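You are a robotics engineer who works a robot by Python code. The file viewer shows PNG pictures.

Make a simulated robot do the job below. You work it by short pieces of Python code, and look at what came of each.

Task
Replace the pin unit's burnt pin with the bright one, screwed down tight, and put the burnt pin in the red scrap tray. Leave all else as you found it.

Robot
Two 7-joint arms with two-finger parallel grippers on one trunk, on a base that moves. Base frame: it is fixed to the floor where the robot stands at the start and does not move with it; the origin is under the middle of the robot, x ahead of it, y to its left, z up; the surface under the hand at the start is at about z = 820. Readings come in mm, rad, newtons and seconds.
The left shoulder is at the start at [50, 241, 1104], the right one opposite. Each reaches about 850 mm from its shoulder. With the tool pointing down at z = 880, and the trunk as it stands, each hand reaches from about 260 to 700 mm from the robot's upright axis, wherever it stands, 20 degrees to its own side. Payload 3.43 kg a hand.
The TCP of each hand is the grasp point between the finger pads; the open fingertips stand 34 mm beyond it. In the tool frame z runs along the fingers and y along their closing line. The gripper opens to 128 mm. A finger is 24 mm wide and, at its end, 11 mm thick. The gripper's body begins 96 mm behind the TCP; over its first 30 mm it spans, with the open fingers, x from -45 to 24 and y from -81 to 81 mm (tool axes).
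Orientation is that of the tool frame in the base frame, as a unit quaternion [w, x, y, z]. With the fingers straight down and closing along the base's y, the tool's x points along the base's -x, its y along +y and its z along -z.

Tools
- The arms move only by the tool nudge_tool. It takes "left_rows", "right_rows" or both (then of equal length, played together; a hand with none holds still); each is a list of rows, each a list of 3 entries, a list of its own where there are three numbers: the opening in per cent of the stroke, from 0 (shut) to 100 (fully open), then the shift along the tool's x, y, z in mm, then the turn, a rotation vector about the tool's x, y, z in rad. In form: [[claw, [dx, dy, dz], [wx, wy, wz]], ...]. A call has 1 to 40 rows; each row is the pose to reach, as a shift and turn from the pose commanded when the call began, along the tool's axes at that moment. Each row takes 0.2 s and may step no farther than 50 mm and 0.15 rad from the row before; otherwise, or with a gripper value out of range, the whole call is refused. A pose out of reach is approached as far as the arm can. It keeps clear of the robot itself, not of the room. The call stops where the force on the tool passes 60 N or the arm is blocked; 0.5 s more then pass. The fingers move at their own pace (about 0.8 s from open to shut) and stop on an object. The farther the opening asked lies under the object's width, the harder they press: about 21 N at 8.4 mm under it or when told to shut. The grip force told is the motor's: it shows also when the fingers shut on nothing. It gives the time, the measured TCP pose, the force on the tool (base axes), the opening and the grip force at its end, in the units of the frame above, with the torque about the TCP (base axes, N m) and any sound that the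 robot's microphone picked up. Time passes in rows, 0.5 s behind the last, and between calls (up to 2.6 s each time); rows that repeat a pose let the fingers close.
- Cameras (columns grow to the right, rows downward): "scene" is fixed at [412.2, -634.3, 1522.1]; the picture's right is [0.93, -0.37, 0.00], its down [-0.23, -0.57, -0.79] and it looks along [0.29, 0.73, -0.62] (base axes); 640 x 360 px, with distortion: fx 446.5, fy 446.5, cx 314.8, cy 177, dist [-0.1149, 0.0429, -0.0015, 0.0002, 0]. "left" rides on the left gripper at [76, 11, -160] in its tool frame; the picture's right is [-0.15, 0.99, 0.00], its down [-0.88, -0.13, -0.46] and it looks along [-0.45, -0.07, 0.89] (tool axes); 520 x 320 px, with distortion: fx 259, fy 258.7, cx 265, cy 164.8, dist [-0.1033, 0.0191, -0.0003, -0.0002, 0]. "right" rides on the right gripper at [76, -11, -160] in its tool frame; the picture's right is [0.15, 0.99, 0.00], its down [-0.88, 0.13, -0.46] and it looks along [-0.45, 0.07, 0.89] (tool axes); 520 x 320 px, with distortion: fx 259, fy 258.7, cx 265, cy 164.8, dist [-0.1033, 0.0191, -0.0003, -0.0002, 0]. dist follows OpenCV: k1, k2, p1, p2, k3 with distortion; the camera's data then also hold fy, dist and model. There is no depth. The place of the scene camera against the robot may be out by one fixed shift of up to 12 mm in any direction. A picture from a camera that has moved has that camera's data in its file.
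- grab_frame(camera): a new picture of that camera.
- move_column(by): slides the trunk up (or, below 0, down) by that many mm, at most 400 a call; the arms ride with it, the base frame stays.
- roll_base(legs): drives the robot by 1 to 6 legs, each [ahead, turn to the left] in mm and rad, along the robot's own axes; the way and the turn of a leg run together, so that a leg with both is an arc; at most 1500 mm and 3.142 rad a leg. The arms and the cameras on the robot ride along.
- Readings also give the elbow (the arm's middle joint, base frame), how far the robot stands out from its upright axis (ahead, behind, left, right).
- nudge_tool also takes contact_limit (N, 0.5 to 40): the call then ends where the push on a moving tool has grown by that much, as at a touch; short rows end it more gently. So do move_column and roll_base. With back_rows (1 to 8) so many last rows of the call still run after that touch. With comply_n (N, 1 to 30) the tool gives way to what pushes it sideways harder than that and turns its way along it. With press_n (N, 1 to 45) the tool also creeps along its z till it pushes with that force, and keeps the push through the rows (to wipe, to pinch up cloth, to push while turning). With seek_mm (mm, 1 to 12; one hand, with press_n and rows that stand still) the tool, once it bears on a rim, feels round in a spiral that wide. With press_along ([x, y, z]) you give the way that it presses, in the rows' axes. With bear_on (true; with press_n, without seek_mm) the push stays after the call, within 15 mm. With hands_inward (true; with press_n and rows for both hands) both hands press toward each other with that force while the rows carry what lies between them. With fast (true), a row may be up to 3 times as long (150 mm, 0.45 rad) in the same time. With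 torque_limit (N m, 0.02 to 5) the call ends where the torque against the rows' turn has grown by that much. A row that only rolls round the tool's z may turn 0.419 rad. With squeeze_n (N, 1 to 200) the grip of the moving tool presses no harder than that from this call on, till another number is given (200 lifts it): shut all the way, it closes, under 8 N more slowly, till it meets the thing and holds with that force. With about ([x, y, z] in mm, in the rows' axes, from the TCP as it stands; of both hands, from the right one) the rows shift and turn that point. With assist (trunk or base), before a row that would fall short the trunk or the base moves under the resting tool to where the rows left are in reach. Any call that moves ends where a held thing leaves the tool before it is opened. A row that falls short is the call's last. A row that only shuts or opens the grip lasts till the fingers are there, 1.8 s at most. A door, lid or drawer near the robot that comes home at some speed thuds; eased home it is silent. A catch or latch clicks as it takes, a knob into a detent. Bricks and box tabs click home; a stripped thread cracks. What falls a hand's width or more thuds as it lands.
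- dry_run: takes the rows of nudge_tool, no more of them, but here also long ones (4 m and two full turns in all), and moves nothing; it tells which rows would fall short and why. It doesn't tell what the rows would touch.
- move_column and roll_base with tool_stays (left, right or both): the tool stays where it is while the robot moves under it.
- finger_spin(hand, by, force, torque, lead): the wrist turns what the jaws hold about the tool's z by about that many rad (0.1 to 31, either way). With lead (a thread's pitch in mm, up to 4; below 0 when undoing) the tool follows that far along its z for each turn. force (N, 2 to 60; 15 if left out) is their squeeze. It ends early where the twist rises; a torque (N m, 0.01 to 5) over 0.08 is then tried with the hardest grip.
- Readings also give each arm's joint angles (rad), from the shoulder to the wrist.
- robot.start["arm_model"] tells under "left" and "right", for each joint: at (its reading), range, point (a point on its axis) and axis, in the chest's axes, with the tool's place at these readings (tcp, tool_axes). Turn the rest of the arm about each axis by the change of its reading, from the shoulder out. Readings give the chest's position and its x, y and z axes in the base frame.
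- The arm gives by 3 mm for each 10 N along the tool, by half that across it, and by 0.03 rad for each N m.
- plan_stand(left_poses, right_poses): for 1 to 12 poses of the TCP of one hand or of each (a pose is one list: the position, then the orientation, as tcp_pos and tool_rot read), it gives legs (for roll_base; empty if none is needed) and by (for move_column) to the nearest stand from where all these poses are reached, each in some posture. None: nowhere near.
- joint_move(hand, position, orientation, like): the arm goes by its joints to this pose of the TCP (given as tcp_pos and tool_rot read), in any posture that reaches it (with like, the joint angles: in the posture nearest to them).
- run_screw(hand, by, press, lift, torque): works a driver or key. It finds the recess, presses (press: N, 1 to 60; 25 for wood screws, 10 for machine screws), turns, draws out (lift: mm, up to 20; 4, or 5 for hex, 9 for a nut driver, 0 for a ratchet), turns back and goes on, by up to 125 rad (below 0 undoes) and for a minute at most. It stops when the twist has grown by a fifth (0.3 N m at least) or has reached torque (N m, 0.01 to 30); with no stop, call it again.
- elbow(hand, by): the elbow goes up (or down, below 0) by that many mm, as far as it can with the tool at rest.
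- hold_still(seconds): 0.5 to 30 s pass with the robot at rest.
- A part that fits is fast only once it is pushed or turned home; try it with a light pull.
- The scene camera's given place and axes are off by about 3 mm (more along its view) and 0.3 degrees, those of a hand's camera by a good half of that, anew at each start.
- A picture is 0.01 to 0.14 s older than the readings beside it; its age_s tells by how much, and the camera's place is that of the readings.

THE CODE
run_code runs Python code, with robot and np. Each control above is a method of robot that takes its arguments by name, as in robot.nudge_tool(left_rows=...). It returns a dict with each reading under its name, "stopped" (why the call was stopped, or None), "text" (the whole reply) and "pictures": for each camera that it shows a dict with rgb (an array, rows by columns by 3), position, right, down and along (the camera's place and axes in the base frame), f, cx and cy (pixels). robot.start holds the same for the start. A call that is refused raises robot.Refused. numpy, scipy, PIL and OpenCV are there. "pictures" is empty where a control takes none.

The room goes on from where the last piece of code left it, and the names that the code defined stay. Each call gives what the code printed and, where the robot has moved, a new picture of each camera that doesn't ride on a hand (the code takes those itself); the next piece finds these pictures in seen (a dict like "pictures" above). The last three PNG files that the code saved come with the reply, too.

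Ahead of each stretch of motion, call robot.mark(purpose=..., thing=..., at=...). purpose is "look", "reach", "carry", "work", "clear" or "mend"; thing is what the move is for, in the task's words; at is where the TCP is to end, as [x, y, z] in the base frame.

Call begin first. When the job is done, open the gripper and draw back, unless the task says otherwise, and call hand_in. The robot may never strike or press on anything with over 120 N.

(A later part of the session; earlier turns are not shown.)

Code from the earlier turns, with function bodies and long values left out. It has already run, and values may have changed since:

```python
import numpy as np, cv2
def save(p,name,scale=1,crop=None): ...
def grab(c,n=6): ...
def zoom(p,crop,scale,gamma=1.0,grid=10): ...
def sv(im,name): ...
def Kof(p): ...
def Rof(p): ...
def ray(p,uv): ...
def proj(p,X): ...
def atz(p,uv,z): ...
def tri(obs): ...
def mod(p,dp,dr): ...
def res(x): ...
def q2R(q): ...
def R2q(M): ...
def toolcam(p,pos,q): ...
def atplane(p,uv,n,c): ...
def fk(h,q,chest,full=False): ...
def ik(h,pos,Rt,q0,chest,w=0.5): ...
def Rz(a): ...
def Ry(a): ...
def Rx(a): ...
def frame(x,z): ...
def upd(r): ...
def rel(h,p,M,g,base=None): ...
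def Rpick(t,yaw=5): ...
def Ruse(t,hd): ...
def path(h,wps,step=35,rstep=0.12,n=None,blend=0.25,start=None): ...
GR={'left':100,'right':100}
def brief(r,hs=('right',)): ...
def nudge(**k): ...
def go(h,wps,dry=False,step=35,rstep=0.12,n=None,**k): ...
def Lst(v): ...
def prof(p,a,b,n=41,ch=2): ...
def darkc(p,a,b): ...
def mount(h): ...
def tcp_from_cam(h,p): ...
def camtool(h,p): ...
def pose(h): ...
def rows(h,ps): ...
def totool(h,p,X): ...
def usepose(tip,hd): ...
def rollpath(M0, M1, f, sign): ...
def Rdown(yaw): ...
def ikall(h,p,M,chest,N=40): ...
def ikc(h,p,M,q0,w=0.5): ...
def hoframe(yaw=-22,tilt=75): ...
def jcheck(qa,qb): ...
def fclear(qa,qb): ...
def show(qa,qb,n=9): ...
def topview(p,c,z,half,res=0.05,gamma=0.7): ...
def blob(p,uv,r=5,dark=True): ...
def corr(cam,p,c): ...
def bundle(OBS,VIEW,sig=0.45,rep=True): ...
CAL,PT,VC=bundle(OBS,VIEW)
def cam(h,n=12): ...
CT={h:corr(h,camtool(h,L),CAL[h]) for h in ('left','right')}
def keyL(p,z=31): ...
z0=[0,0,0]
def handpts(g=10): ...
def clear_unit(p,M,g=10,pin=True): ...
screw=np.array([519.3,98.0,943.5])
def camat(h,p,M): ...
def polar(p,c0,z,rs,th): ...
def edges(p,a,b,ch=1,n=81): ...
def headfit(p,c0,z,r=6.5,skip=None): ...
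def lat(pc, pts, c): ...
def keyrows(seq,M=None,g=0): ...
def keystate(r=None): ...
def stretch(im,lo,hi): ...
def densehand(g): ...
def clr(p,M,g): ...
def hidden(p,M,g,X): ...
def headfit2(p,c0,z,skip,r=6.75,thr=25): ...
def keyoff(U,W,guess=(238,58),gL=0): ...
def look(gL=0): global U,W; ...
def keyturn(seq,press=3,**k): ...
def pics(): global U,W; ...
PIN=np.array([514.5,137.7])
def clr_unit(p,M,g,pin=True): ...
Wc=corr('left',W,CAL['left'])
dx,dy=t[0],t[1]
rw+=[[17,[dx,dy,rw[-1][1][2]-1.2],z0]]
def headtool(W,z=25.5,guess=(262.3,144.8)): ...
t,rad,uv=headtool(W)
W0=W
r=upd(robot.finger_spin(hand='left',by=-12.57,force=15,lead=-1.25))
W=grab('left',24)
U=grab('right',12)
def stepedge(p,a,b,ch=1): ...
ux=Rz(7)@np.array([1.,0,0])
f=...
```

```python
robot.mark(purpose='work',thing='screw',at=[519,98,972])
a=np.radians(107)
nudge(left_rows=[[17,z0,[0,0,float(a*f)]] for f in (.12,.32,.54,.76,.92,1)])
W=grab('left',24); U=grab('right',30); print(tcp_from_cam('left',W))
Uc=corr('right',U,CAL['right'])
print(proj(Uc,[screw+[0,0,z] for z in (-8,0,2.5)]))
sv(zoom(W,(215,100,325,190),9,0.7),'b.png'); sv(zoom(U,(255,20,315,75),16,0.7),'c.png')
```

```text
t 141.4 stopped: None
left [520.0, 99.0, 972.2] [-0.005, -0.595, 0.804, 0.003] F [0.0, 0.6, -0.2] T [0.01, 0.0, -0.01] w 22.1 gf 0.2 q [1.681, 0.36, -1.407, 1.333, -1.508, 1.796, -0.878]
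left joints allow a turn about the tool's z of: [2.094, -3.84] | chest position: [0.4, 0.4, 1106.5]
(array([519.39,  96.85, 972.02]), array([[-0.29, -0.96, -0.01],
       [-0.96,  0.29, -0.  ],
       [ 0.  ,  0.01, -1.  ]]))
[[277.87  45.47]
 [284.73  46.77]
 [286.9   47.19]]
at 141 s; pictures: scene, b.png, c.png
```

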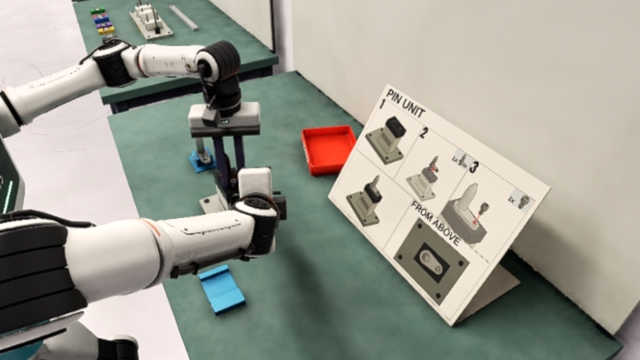

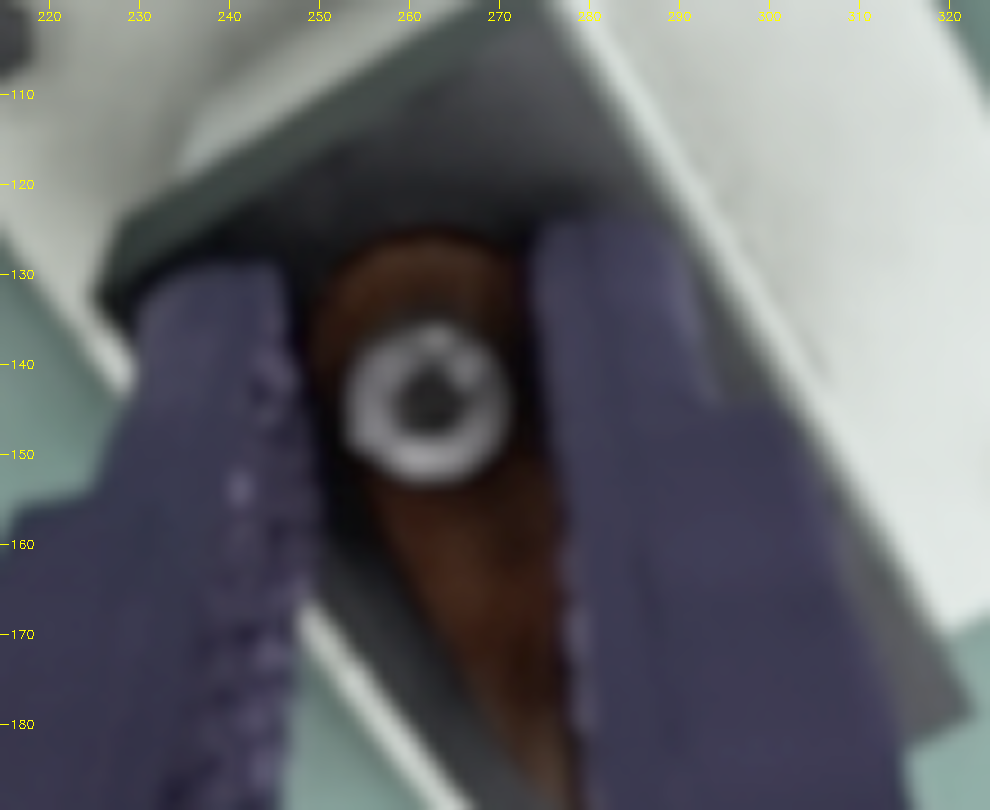

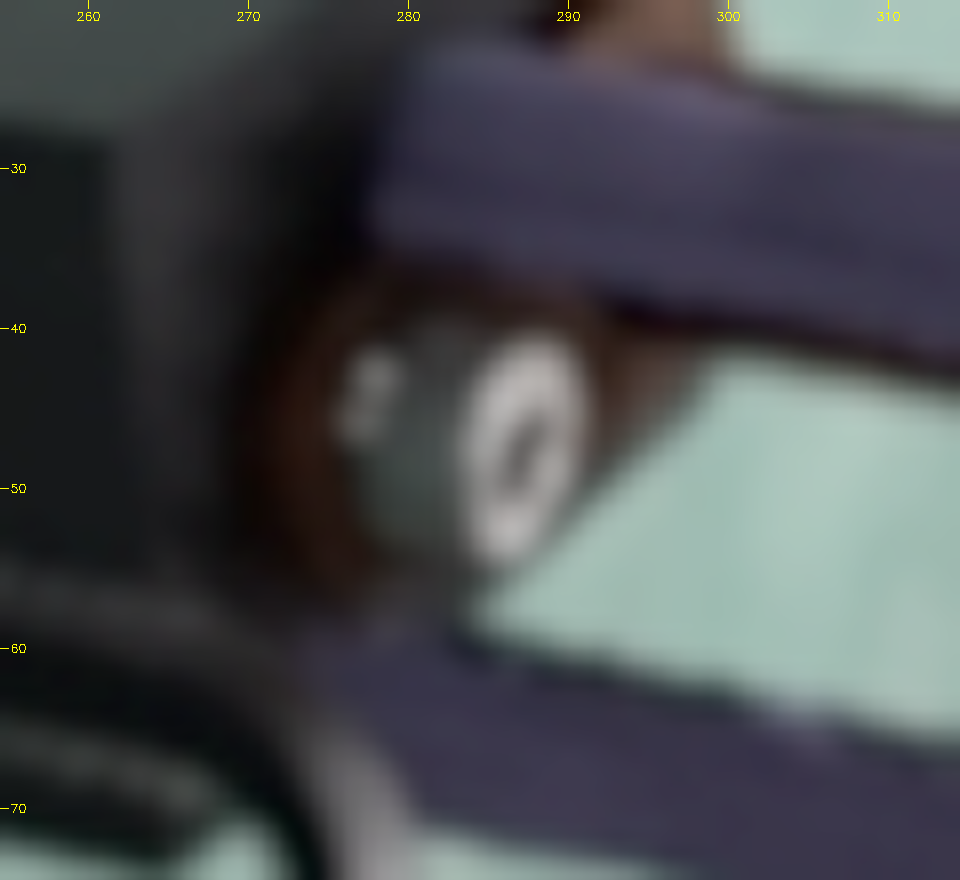

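```python
Urise=U
t,rad,uv=headtool(W); print(t,rad,uv)
robot.mark(purpose='work',thing='screw',at=[519,98,978])
r=upd(robot.finger_spin(hand='left',by=-31,force=15,lead=-1.25)); brief(r,('left',))
W=grab('left',24); U=grab('right',24); print(tcp_from_cam('left',W))
sv(zoom(W,(215,100,325,190),9,0.7),'b.png'); sv(zoom(U,(255,20,315,75),16,0.7),'c.png')
```

```text
[ 0.44  0.09 25.5 ] 6.659961500848107 [262.04 144.48]
t 187.1 stopped: it has come off its thread and is still held
left [520.3, 97.8, 979.5] [0.0, 0.683, 0.73, -0.008] F [-0.5, -0.3, -0.2] T [-0.01, 0.02, 0.05] w 12.2 gf 12.0 q [1.737, 0.367, -1.47, 1.328, -1.44, 1.761, 2.62]
chest position: [-0.6, -0.5, 1105.0] | fingers rolled: -12.915 | strokes: 5 | stopped: it has come off its thread and is still held
(array([520.16,  98.82, 979.56]), array([[-0.07,  1.  , -0.01],
       [ 1.  ,  0.07, -0.01],
       [-0.01, -0.01, -1.  ]]))
at 187 s; pictures: scene, b.png, c.png
```

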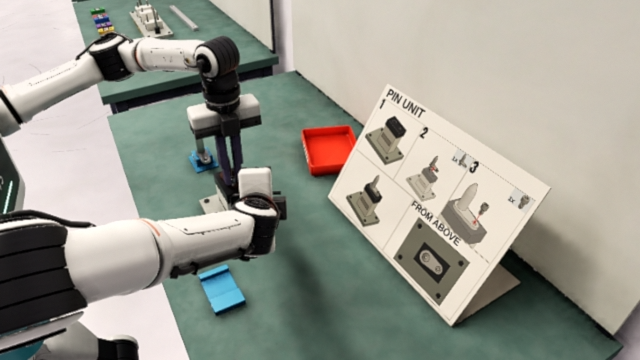

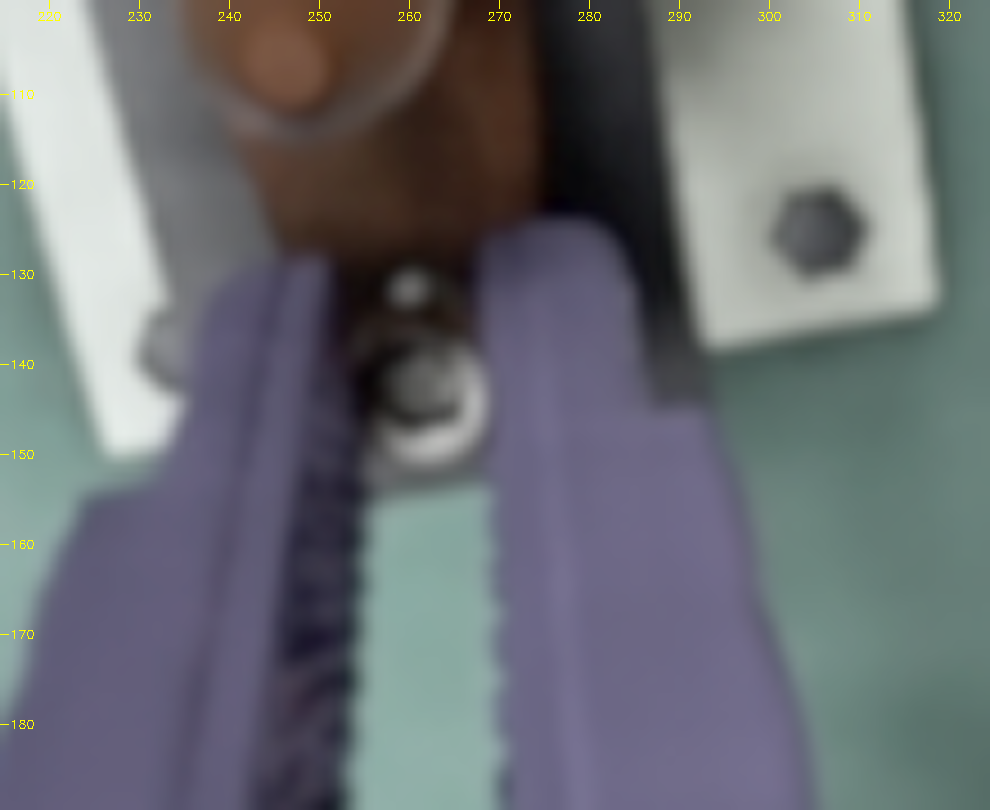

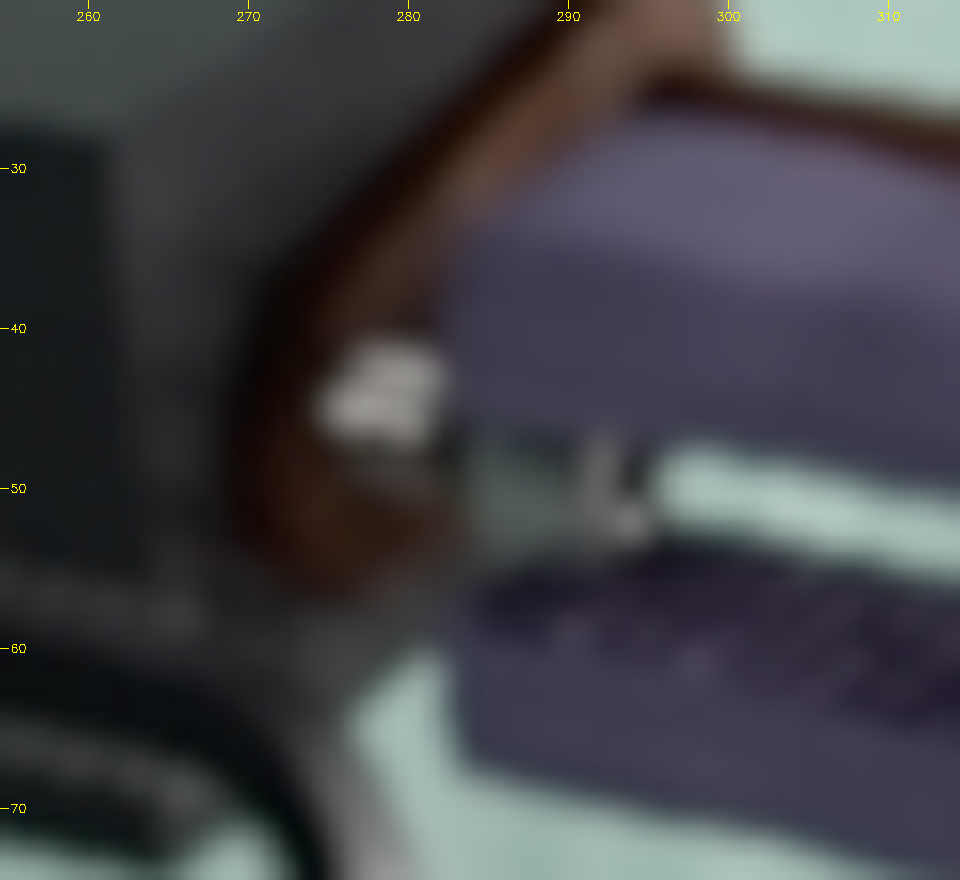

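```python
OUT_POSE=tcp_from_cam('left',W); print(GR)
robot.mark(purpose='carry',thing='screw',at=[520,98,1000])
nudge(left_rows=[[0,[0,0,-z],z0] for z in (2,6,12,20)],squeeze_n=200)
W=grab('left',24); U=grab('right',24); print(tcp_from_cam('left',W))
sv(zoom(W,(225,105,305,175),12,0.6),'b.png'); sv(zoom(U,(260,20,330,75),14,0.7),'c.png')
```

```text
{'left': 17, 'right': 0.0}
t 188.4 stopped: None
left [519.5, 98.2, 999.4] [-0.001, 0.684, 0.73, -0.009] F [0.0, -0.5, -1.1] T [0.01, 0.0, 0.01] w 12.0 gf 20.5 q [1.768, 0.353, -1.454, 1.295, -1.422, 1.794, 2.609]
left joints allow a turn about the tool's z of: [5.585, -0.349] | chest position: [-0.5, -0.5, 1104.9]
(array([519.97,  97.82, 999.17]), array([[-0.07,  1.  , -0.01],
       [ 1.  ,  0.07, -0.01],
       [-0.01, -0.01, -1.  ]]))
at 188 s; pictures: scene, b.png, c.png
```

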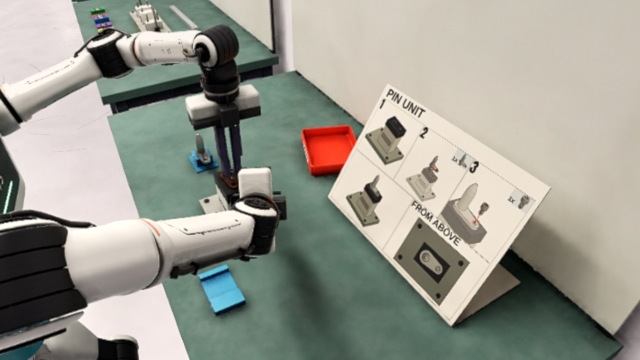

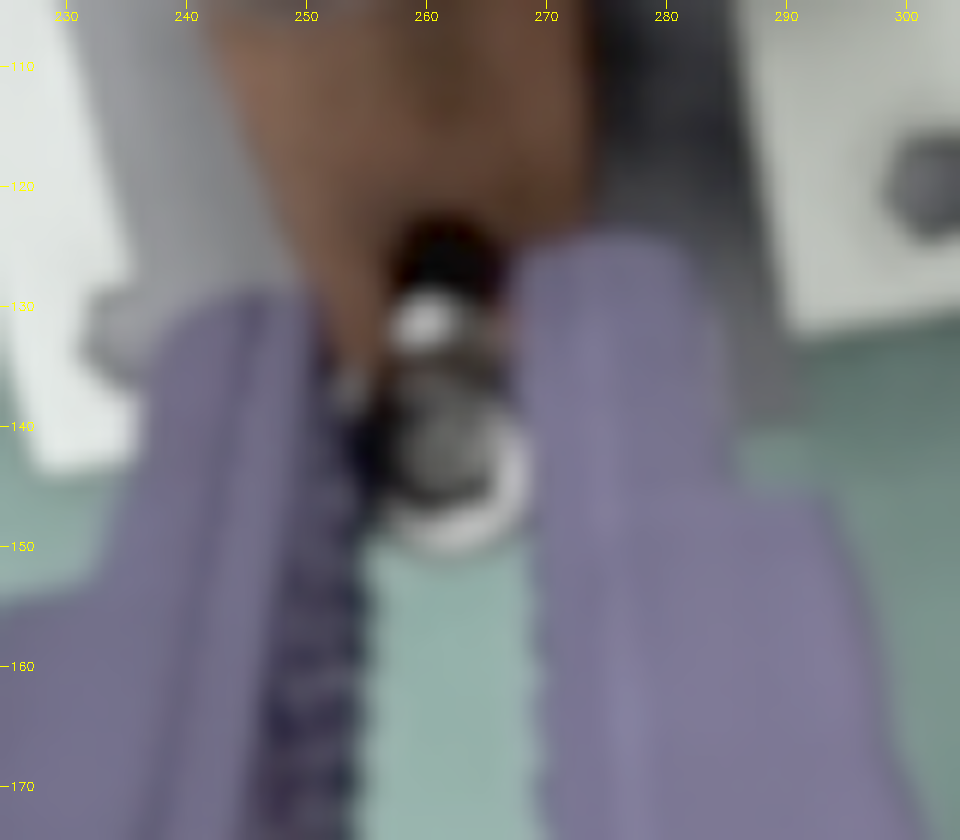

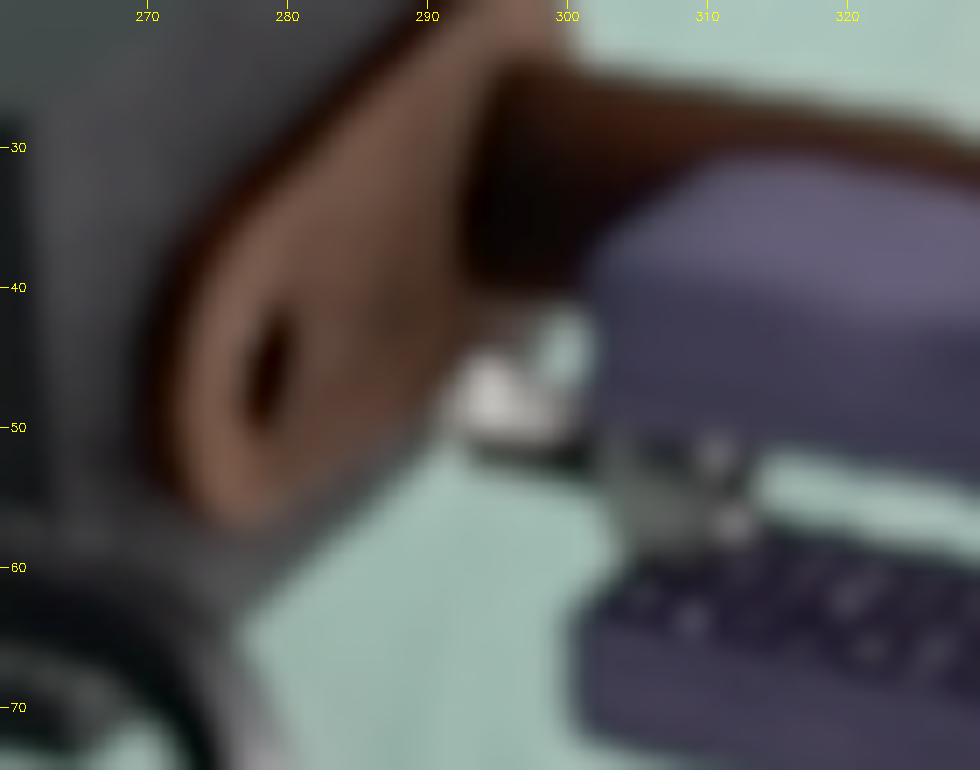

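```python
Wlift=W; Wc=corr('left',W,CAL['left'])
print('hole seen at',atplane(CT['left'],(261.5,127.3),[0,0,1],63.7))
SPH=PT['sparehole'].copy(); SPT=PT['sparetip'].copy()
pl0,Ml0=pose('left'); pH=SPH+[0,0,46.5+14]
wps=[(np.array([514,101,1040]),Rdown(265),0),(np.array([500,150,1058]),Rdown(245),0),(np.array([490,290,1020]),Rdown(200),0),(pH+[0,-1,35],Rdown(187),0),(pH,Rdown(186),0)]
ps=path('left',wps); print(len(ps),[clr_unit(p,M,10) for p,M,g in ps],[round(np.linalg.norm(p+M@[0,0,46]-[514.5,137.7,990])) for p,M,g in ps])
print([round(np.min(np.hypot(*(p+densehand(10)@M.T-SPT)[:,:2].T)+1e3*((p+densehand(10)@M.T)[:,2]>915))) for p,M,g in ps])
go('left',wps,dry=True)
```

```text
hole seen at [ 1.28 -0.62 63.7 ]
17 [20, 25, 28, 29, 34, 34, 38, 49, 66, 85, 104, 116, 128, 123, 90, 70, 63] [50, 39, 35, 27, 25, 33, 47, 66, 86, 107, 128, 147, 167, 192, 210, 220, 224]
[1170, 1167, 1160, 1144, 1125, 1109, 1096, 1084, 1076, 1050, 1025, 1006, 1013, 1008, 26, 26, 26]
17 every row is in reach
at 188 s; pictures: scene
```

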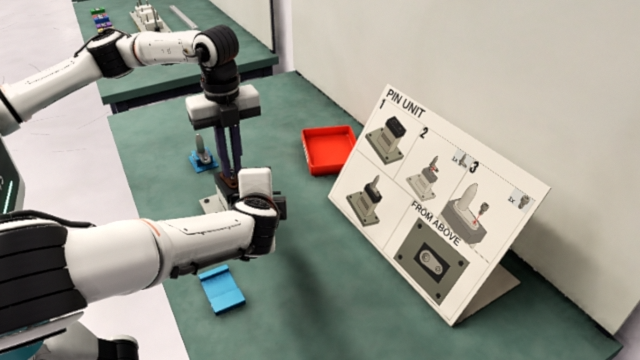

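```python
wps=[(np.array([514,100,1047]),Rdown(265),0),(np.array([498,150,1068]),Rdown(245),0),(np.array([490,290,1022]),Rdown(200),0),(pH+[0,-1,35],Rdown(187),0),(pH,Rdown(186),0)]
robot.mark(purpose='carry',thing='screw',at=Lst(pH))
go('left',wps,n=20)
W=grab('left',30); S3=grab('scene',20); print(tcp_from_cam('left',W)[0],pH)
save(W,'a.png',2); sv(zoom(W,(185,100,295,180),9,0.7),'b.png'); sv(zoom(S3,(175,120,230,180),14,0.8),'c.png')
```

```text
t 192.7 stopped: None
left [489.9, 327.5, 917.1] [0.001, 0.999, 0.054, 0.004] F [0.3, 0.0, 0.0] T [-0.02, 0.02, 0.01] w 12.0 gf 21.1 q [1.766, 0.979, -1.686, 1.614, -1.463, 1.609, 0.74]
left joints allow a turn about the tool's z of: [3.665, -2.269] | chest position: [0.1, -1.4, 1103.2]
[489.92 325.32 916.73] [490.66 325.63 917.22]
at 193 s; pictures: scene, a.png, b.png, c.png
```

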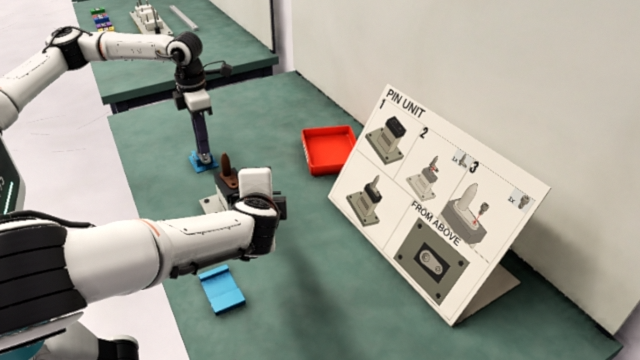

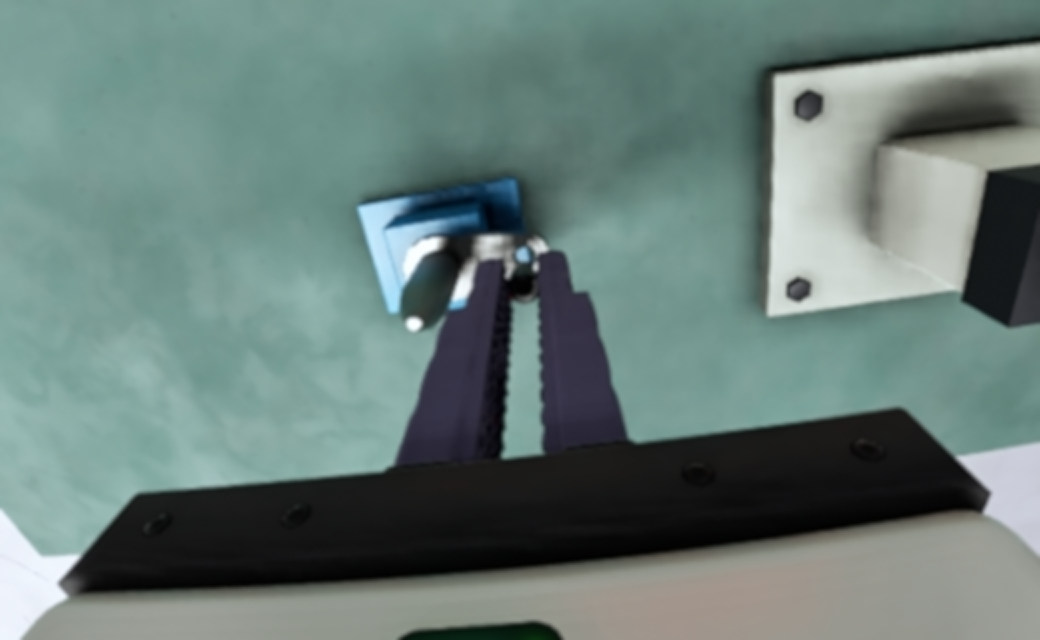

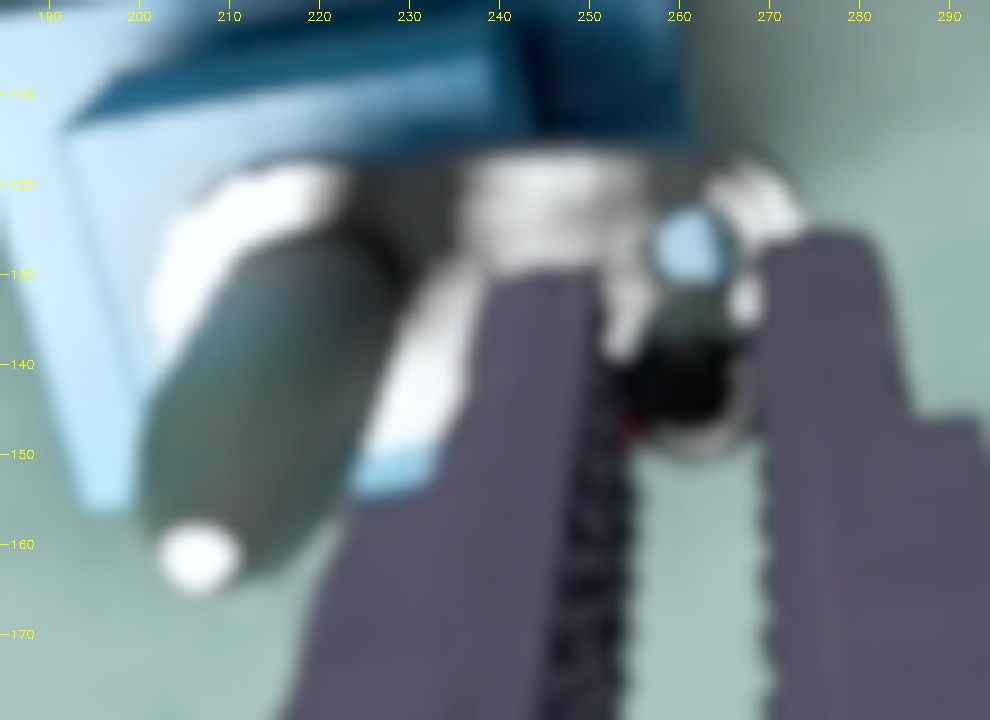

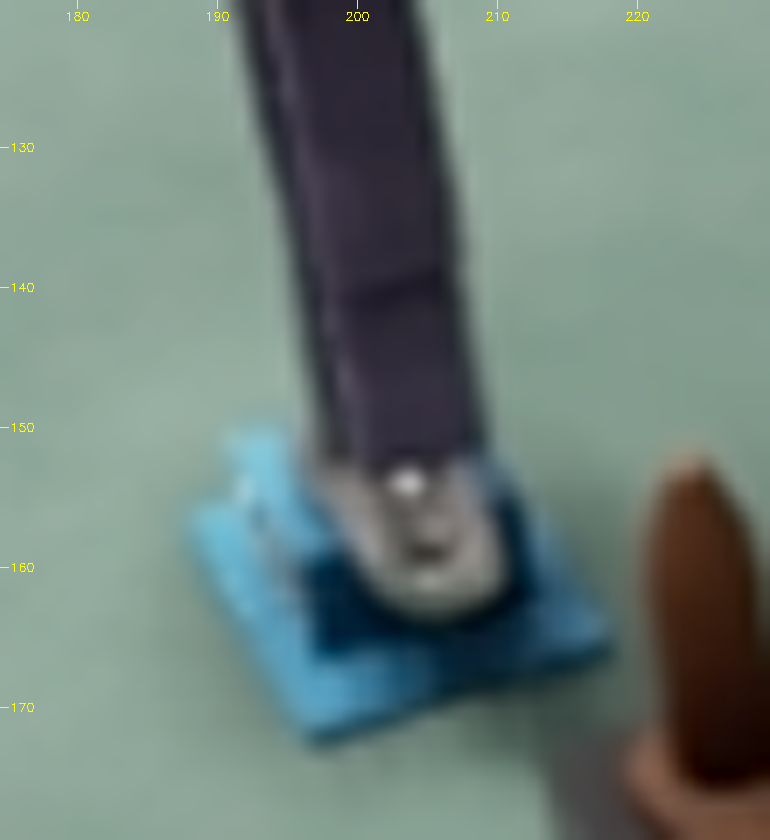

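```python
ct=CT['left']
print('head',atplane(ct,(261.6,142.4),[0,0,1],26.5),'far edge',atplane(ct,(262.5,150.8),[0,0,1],26.5)+[6.5,0,0])
print('tip near edge',atplane(ct,(260.5,128.8),[0,0,1],46)-[3.7,0,0])
print('ref hole near edge',atplane(ct,(261.0,122.7),[0,0,1],63.7)-[4.7,0,0])
print('hole near edge',atplane(ct,(260.8,122.3),[0,0,1],60)-[4.5,0,0], 'centre',atplane(ct,(261.3,127.6),[0,0,1],60))
print('flange end edge',atplane(ct,(259.5,116.3),[0,0,1],60))
Wc=corr('left',W,CAL['left'])
print('spare tip',tri([(Wc,(206.5,161.6)),(VC['L'],(301.9,185.6)),(VC['R'],(451,204.4)),(VC['S'],(197,133.7))]),SPT)
print('spare hole',tri([(Wc,(261.3,127.6)),(VC['L'],(279.3,175.8)),(VC['R'],(412,186.6)),(VC['V1'],(431.8,18))]),SPH)
sv(np.hstack([zoom(Wlift,(245,112,280,158),16,0.5,5),zoom(W,(245,112,280,158),16,0.5,5)]),'a.png')
```

```text
head [ 1.79 -0.05 26.5 ] far edge [ 1.21 -0.43 26.5 ]
tip near edge [ 2.38 -0.52 46.  ]
ref hole near edge [ 0.9  -0.41 63.7 ]
hole near edge [ 2.66 -0.3  60.  ] centre [ 2.28 -0.6  60.  ]
flange end edge [12.68 -0.58 60.  ]
spare tip (array([486.29, 365.58, 910.09]), [array([-0.8,  0.6]), array([-0.2, -0.2]), array([-0.4, -0. ]), array([ 0.1, -0.1])]) [486.19 365.88 910.32]
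spare hole (array([491.72, 326.11, 855.11]), [array([0. , 0.2]), array([0.2, 0.2]), array([-0.2, -0. ]), array([-0.1, -0.3])]) [490.66 325.63 856.72]
at 193 s; pictures: a.png
```

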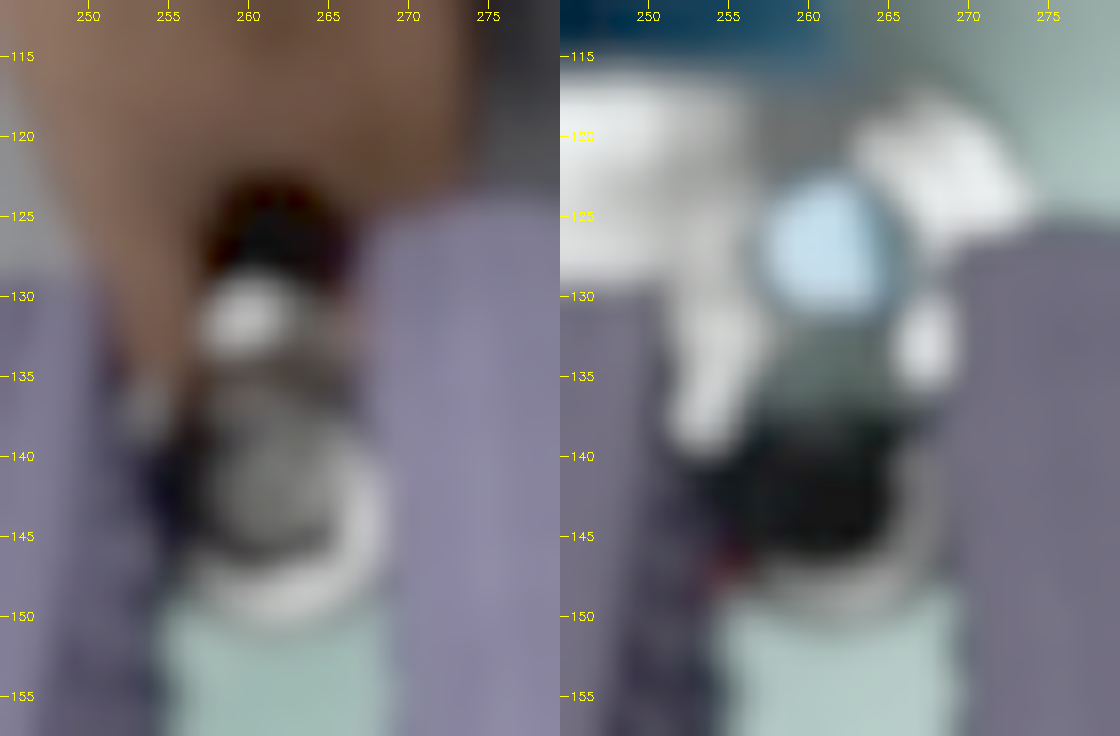

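```python
robot.mark(purpose='carry',thing='screw',at=Lst(SPH+[0,0,35]))
rw=[[0,[0.7,-0.1,z],z0] for z in (3,7,10.5,12.5,14,15.5,17,19,21,23,24.2,25.2,26,26.8,27.6,28.4)]
r=nudge(left_rows=rw,contact_limit=2)
W=grab('left',20); S3=grab('scene',12); print(tcp_from_cam('left',W)[0])
sv(zoom(W,(185,100,295,180),9,0.7),'b.png'); sv(zoom(S3,(175,120,230,180),14,0.8),'c.png')
```

```text
t 196.1 stopped: None
left [490.1, 325.9, 889.1] [0.001, 0.999, 0.054, 0.004] F [-0.3, -0.3, 2.1] T [-0.01, -0.03, -0.04] w 12.0 gf 21.0 q [1.716, 0.984, -1.7, 1.625, -1.494, 1.553, 0.745]
left joints allow a turn about the tool's z of: [3.665, -2.269] | chest position: [0.0, -1.4, 1103.2]
[489.96 326.39 888.61]
at 196 s; pictures: scene, b.png, c.png
```

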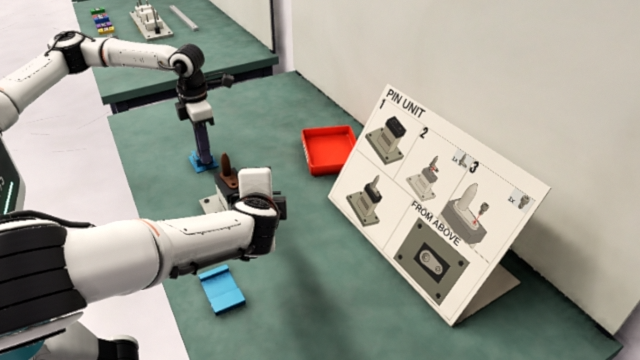

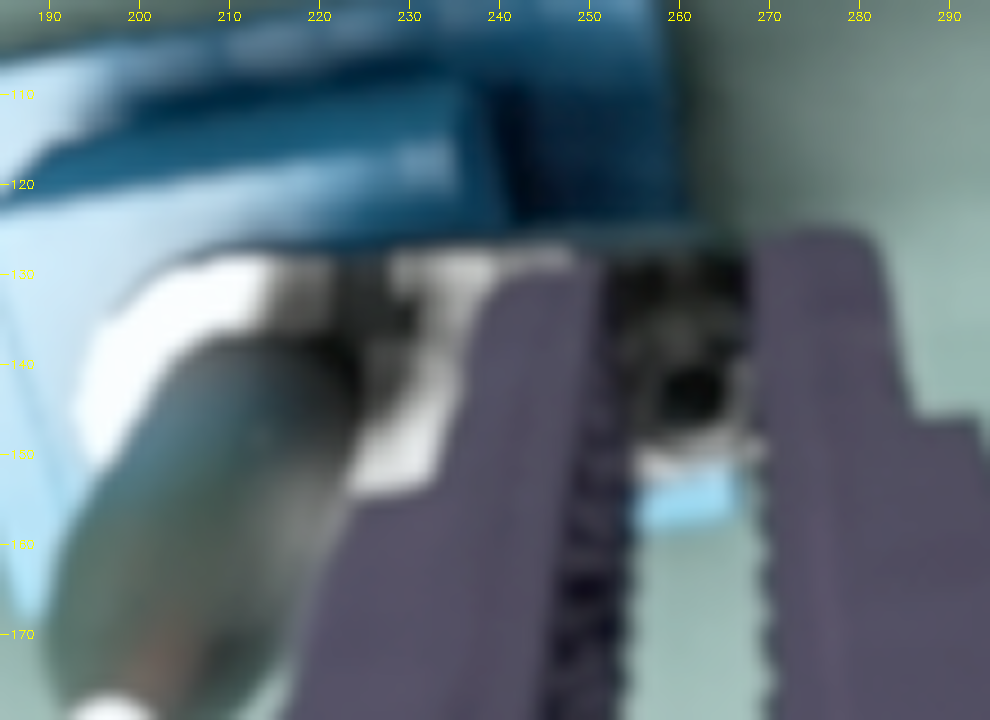

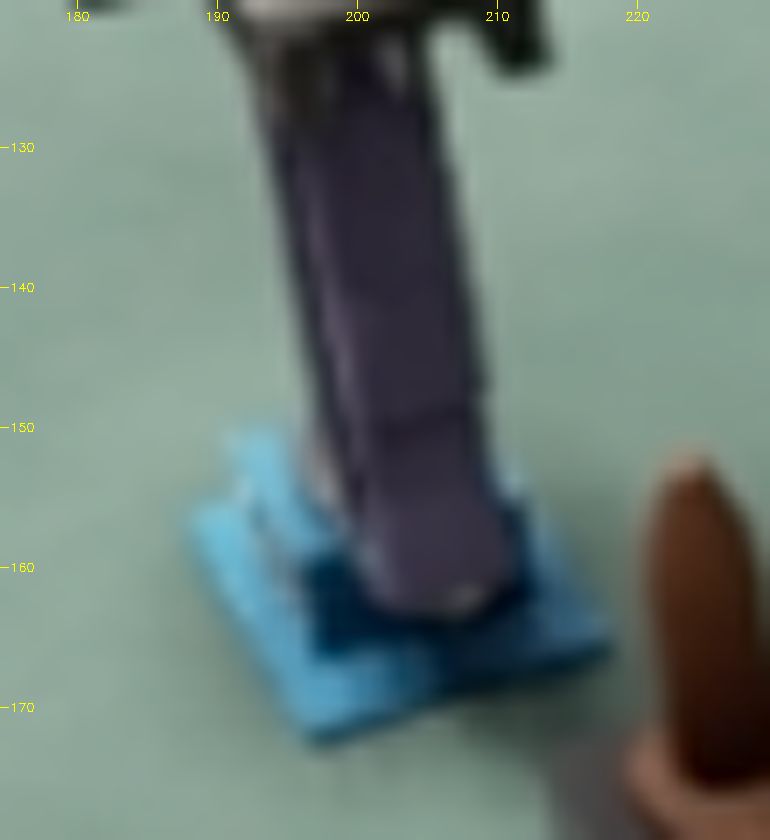

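```python
pl0,Ml0=pose('left'); SPGRASP_REF=(pl0.copy(),Ml0.copy()); Wsp=W
Mp=Rdown(187); pP=np.array([PIN[0],PIN[1],975.])
GR['left']=17
ps=[(pl0+[0,0,0.6],Ml0,16),(pl0+[0,0,1],Ml0,17),(pl0+[0,0,1.5],Ml0,17)]+path('left',[(pl0+[0,-2,50],Ml0,17),(np.array([502,235,1035]),Mp,26),(np.array([513,150,1056]),Mp,29),(pP+[0,0,45],Mp,29),(pP,Mp,29)],start=(pl0+[0,0,1.5],Ml0),n=19)
for p,M,g in ps: print(p,g,clr_unit(p,M,g))
rl=rows('left',ps); print(robot.dry_run(left_rows=rl)['text'])
```

```text
[489.96 326.39 889.21] 16 35
[489.96 326.39 889.61] 17 35
[489.96 326.39 890.11] 17 36
[489.96 326.37 894.72] 17.0 41
[489.96 326.09 908.28] 17.0 54
[489.96 325.11 928.53] 17.0 74
[490.09 322.86 947.51] 17.69573096029006 93
[491.08 314.89 966.28] 19.149612536064225 112
[492.85 301.79 984.61] 20.60349411183839 118
[ 495.15  285.15 1001.68] 22.05737568761256 104
[ 497.71  266.6  1016.64] 23.511257263386725 92
[ 500.29  247.73 1028.68] 24.96513883916089 82
[ 502.7   229.72 1037.14] 26.208948799907564 65
[ 505.59  207.61 1044.36] 26.93394166335268 46
[ 508.73  183.4  1050.55] 27.658934526797797 32
[ 511.47  162.1  1054.73] 28.383927390242917 32
[ 513.18  148.53 1055.52] 29.0 34
[ 514.24  139.85 1035.89] 29.0 21
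[ 514.5  137.7 1012.4] 29.0 15
[514.5  137.7  992.29] 29.0 12
[514.5  137.7  979.34] 29.0 9
[514.5 137.7 975. ] 29.0 5
every row is in reach
at 196 s; pictures: scene
```

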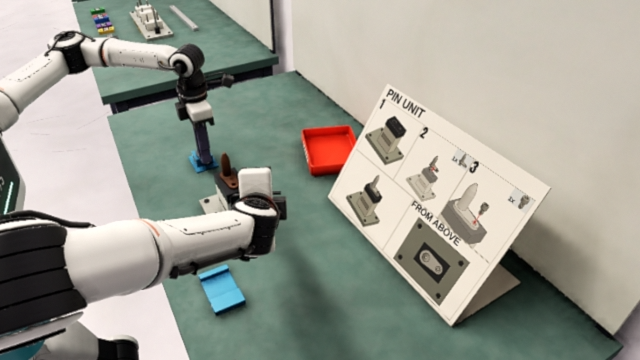

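```python
robot.mark(purpose='clear',thing='screw',at=Lst(pl0+[0,0,1.5]))
nudge(left_rows=rl[:2])
robot.mark(purpose='reach',thing='burnt pin',at=Lst(pP))
nudge(left_rows=rows('left',ps[2:]))
W=grab('left',24); U=grab('right',16); S3=grab('scene',12); print(tcp_from_cam('left',W)[0])
sv(zoom(W,(205,95,345,200),7,0.7),'a.png'); sv(zoom(U,(255,5,365,75),9,0.7),'b.png'); sv(zoom(S3,(175,120,230,180),14,0.8),'c.png')
```

```text
t 197.6 stopped: None
left [490.0, 325.8, 889.1] [0.0, 0.999, 0.054, 0.004] F [0.5, 0.4, -0.1] T [-0.02, -0.01, 0.02] w 25.0 gf 0.1 q [1.716, 0.983, -1.7, 1.625, -1.494, 1.553, 0.745]
left joints allow a turn about the tool's z of: [3.665, -2.269] | chest position: [0.0, -1.4, 1103.2]
t 202.1 stopped: None
left [516.0, 137.8, 976.7] [-0.002, 0.998, 0.058, -0.003] F [-0.3, 0.0, -0.3] T [-0.01, 0.0, -0.01] w 37.1 gf 0.0 q [1.829, 0.476, -1.621, 1.407, -1.349, 1.681, 1.054]
left joints allow a turn about the tool's z of: [4.014, -1.92] | chest position: [0.6, -0.5, 1105.2]
[514.96 136.43 974.87]
at 202 s; pictures: scene, a.png, b.png, c.png
```

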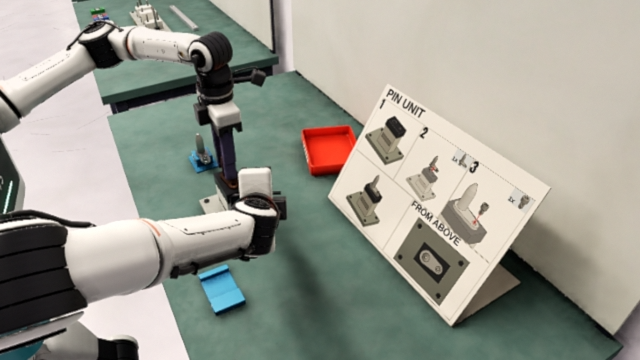

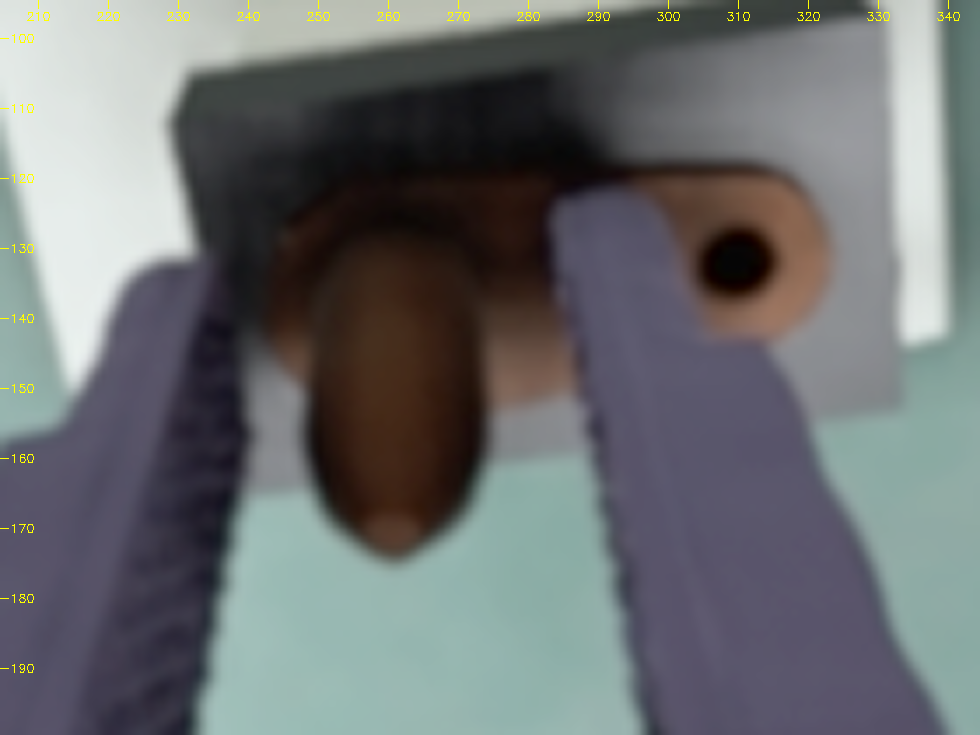

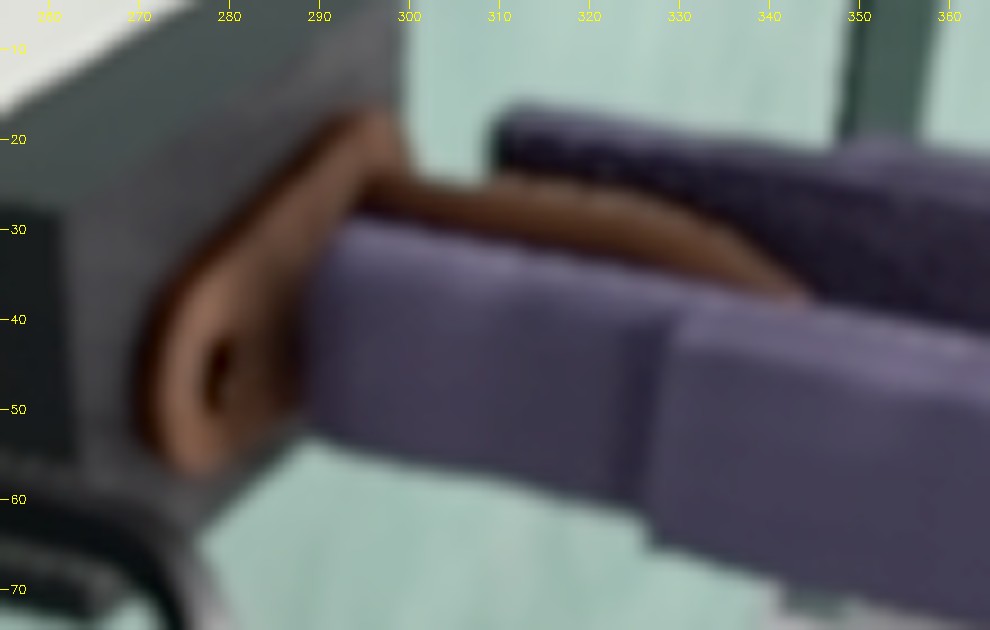

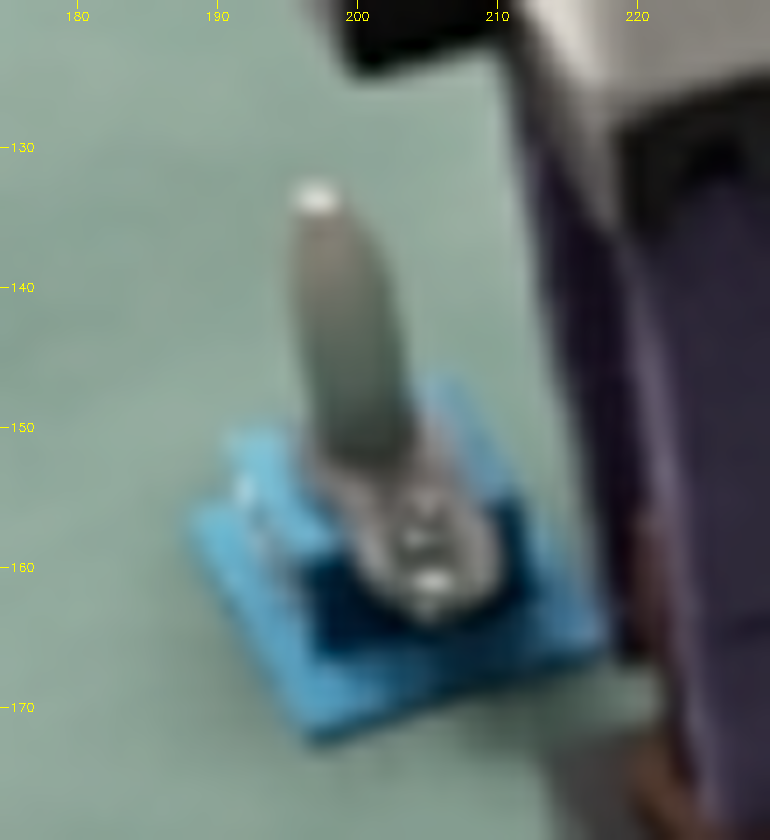

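```python
Wpin=W
tp=atplane(ct,(260.7,171),[0,0,1],-14.5); hl=atplane(ct,blob(W,(310,132),7),[0,0,1],40); bs=atplane(ct,(260.5,127.3),[0,0,1],40)-[10,0,0]
print(tp,hl,bs)
d=(tp[:2]+bs[:2])/2
robot.mark(purpose='reach',thing='burnt pin',at=Lst(pP))
nudge(left_rows=[[22,[d[0],d[1],1],z0],[0,[d[0],d[1],1],z0],[0,[d[0],d[1],1],z0]])
W=grab('left',24); Wgrip=W; PIN_POSE=tcp_from_cam('left',W); print(PIN_POSE)
sv(zoom(W,(205,95,345,200),7,0.7),'a.png')
```

```text
[ -0.83  -0.59 -14.5 ] [ 0.12 38.5  40.  ] [-0.61  0.08 40.  ]
t 203.0 stopped: None
left [515.0, 138.4, 975.1] [-0.001, 0.998, 0.058, -0.003] F [-0.7, 0.3, 0.2] T [-0.02, -0.05, 0.03] w 19.4 gf 21.1 q [1.827, 0.48, -1.621, 1.414, -1.351, 1.679, 1.058]
left joints allow a turn about the tool's z of: [4.014, -1.92] | chest position: [0.6, -0.5, 1105.2]
(array([513.29, 138.71, 973.55]), array([[ 0.99,  0.12, -0.01],
       [ 0.12, -0.99, -0.  ],
       [-0.01, -0.  , -1.  ]]))
at 203 s; pictures: scene, a.png
```

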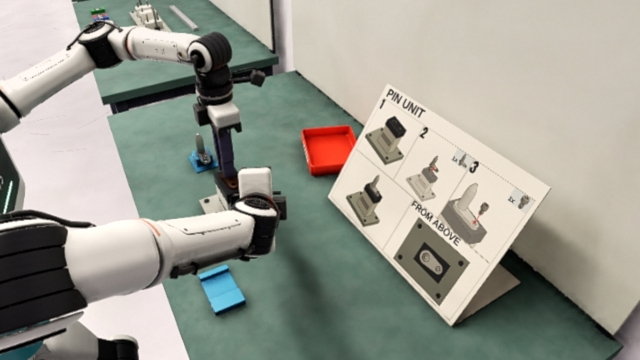

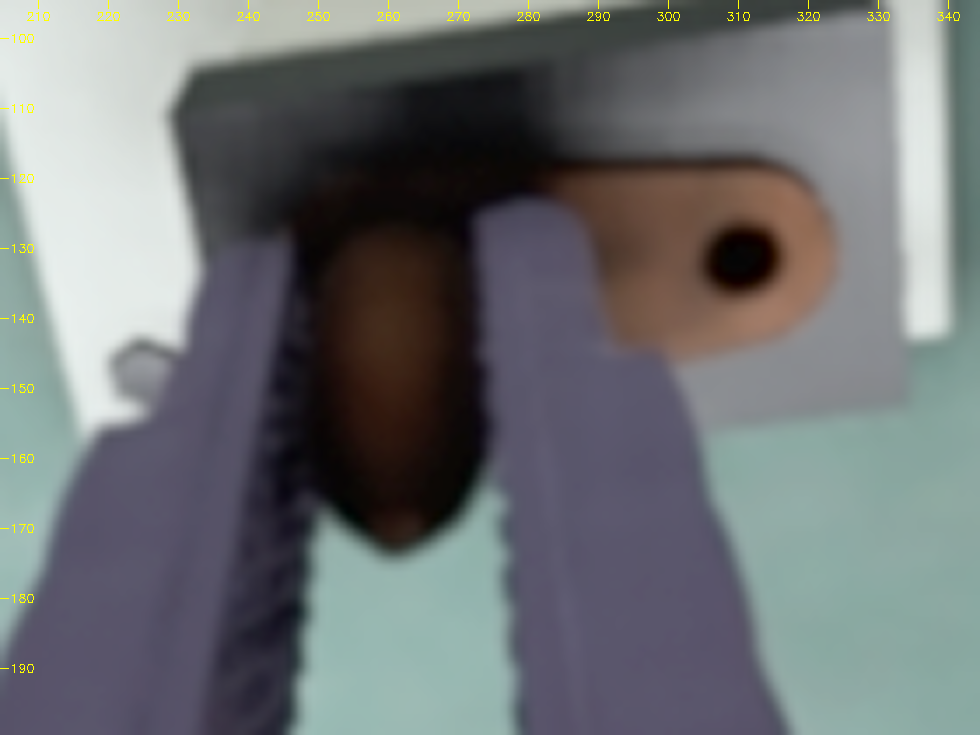

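```python
robot.mark(purpose='carry',thing='burnt pin',at=[514,138,1012])
nudge(left_rows=[[0,[0,0,-z],z0] for z in (2,5,9,14,20,26,32,38)],contact_limit=18)
W=grab('left',24); U=grab('right',24); Wref=W; Uref=U; print(tcp_from_cam('left',W)[0])
sv(zoom(W,(205,85,345,190),7,0.6),'a.png'); sv(zoom(U,(255,5,365,75),9,0.6),'b.png')
```

```text
t 205.2 stopped: None
left [515.6, 138.3, 1014.2] [-0.001, 0.998, 0.058, -0.003] F [-0.2, -0.2, -2.5] T [0.02, 0.0, 0.0] w 19.3 gf 21.3 q [1.883, 0.456, -1.592, 1.356, -1.314, 1.751, 1.037]
left joints allow a turn about the tool's z of: [4.014, -2.269] | chest position: [0.7, -0.5, 1105.2]
[ 515.04  136.75 1012.47]
at 205 s; pictures: scene, a.png, b.png
```

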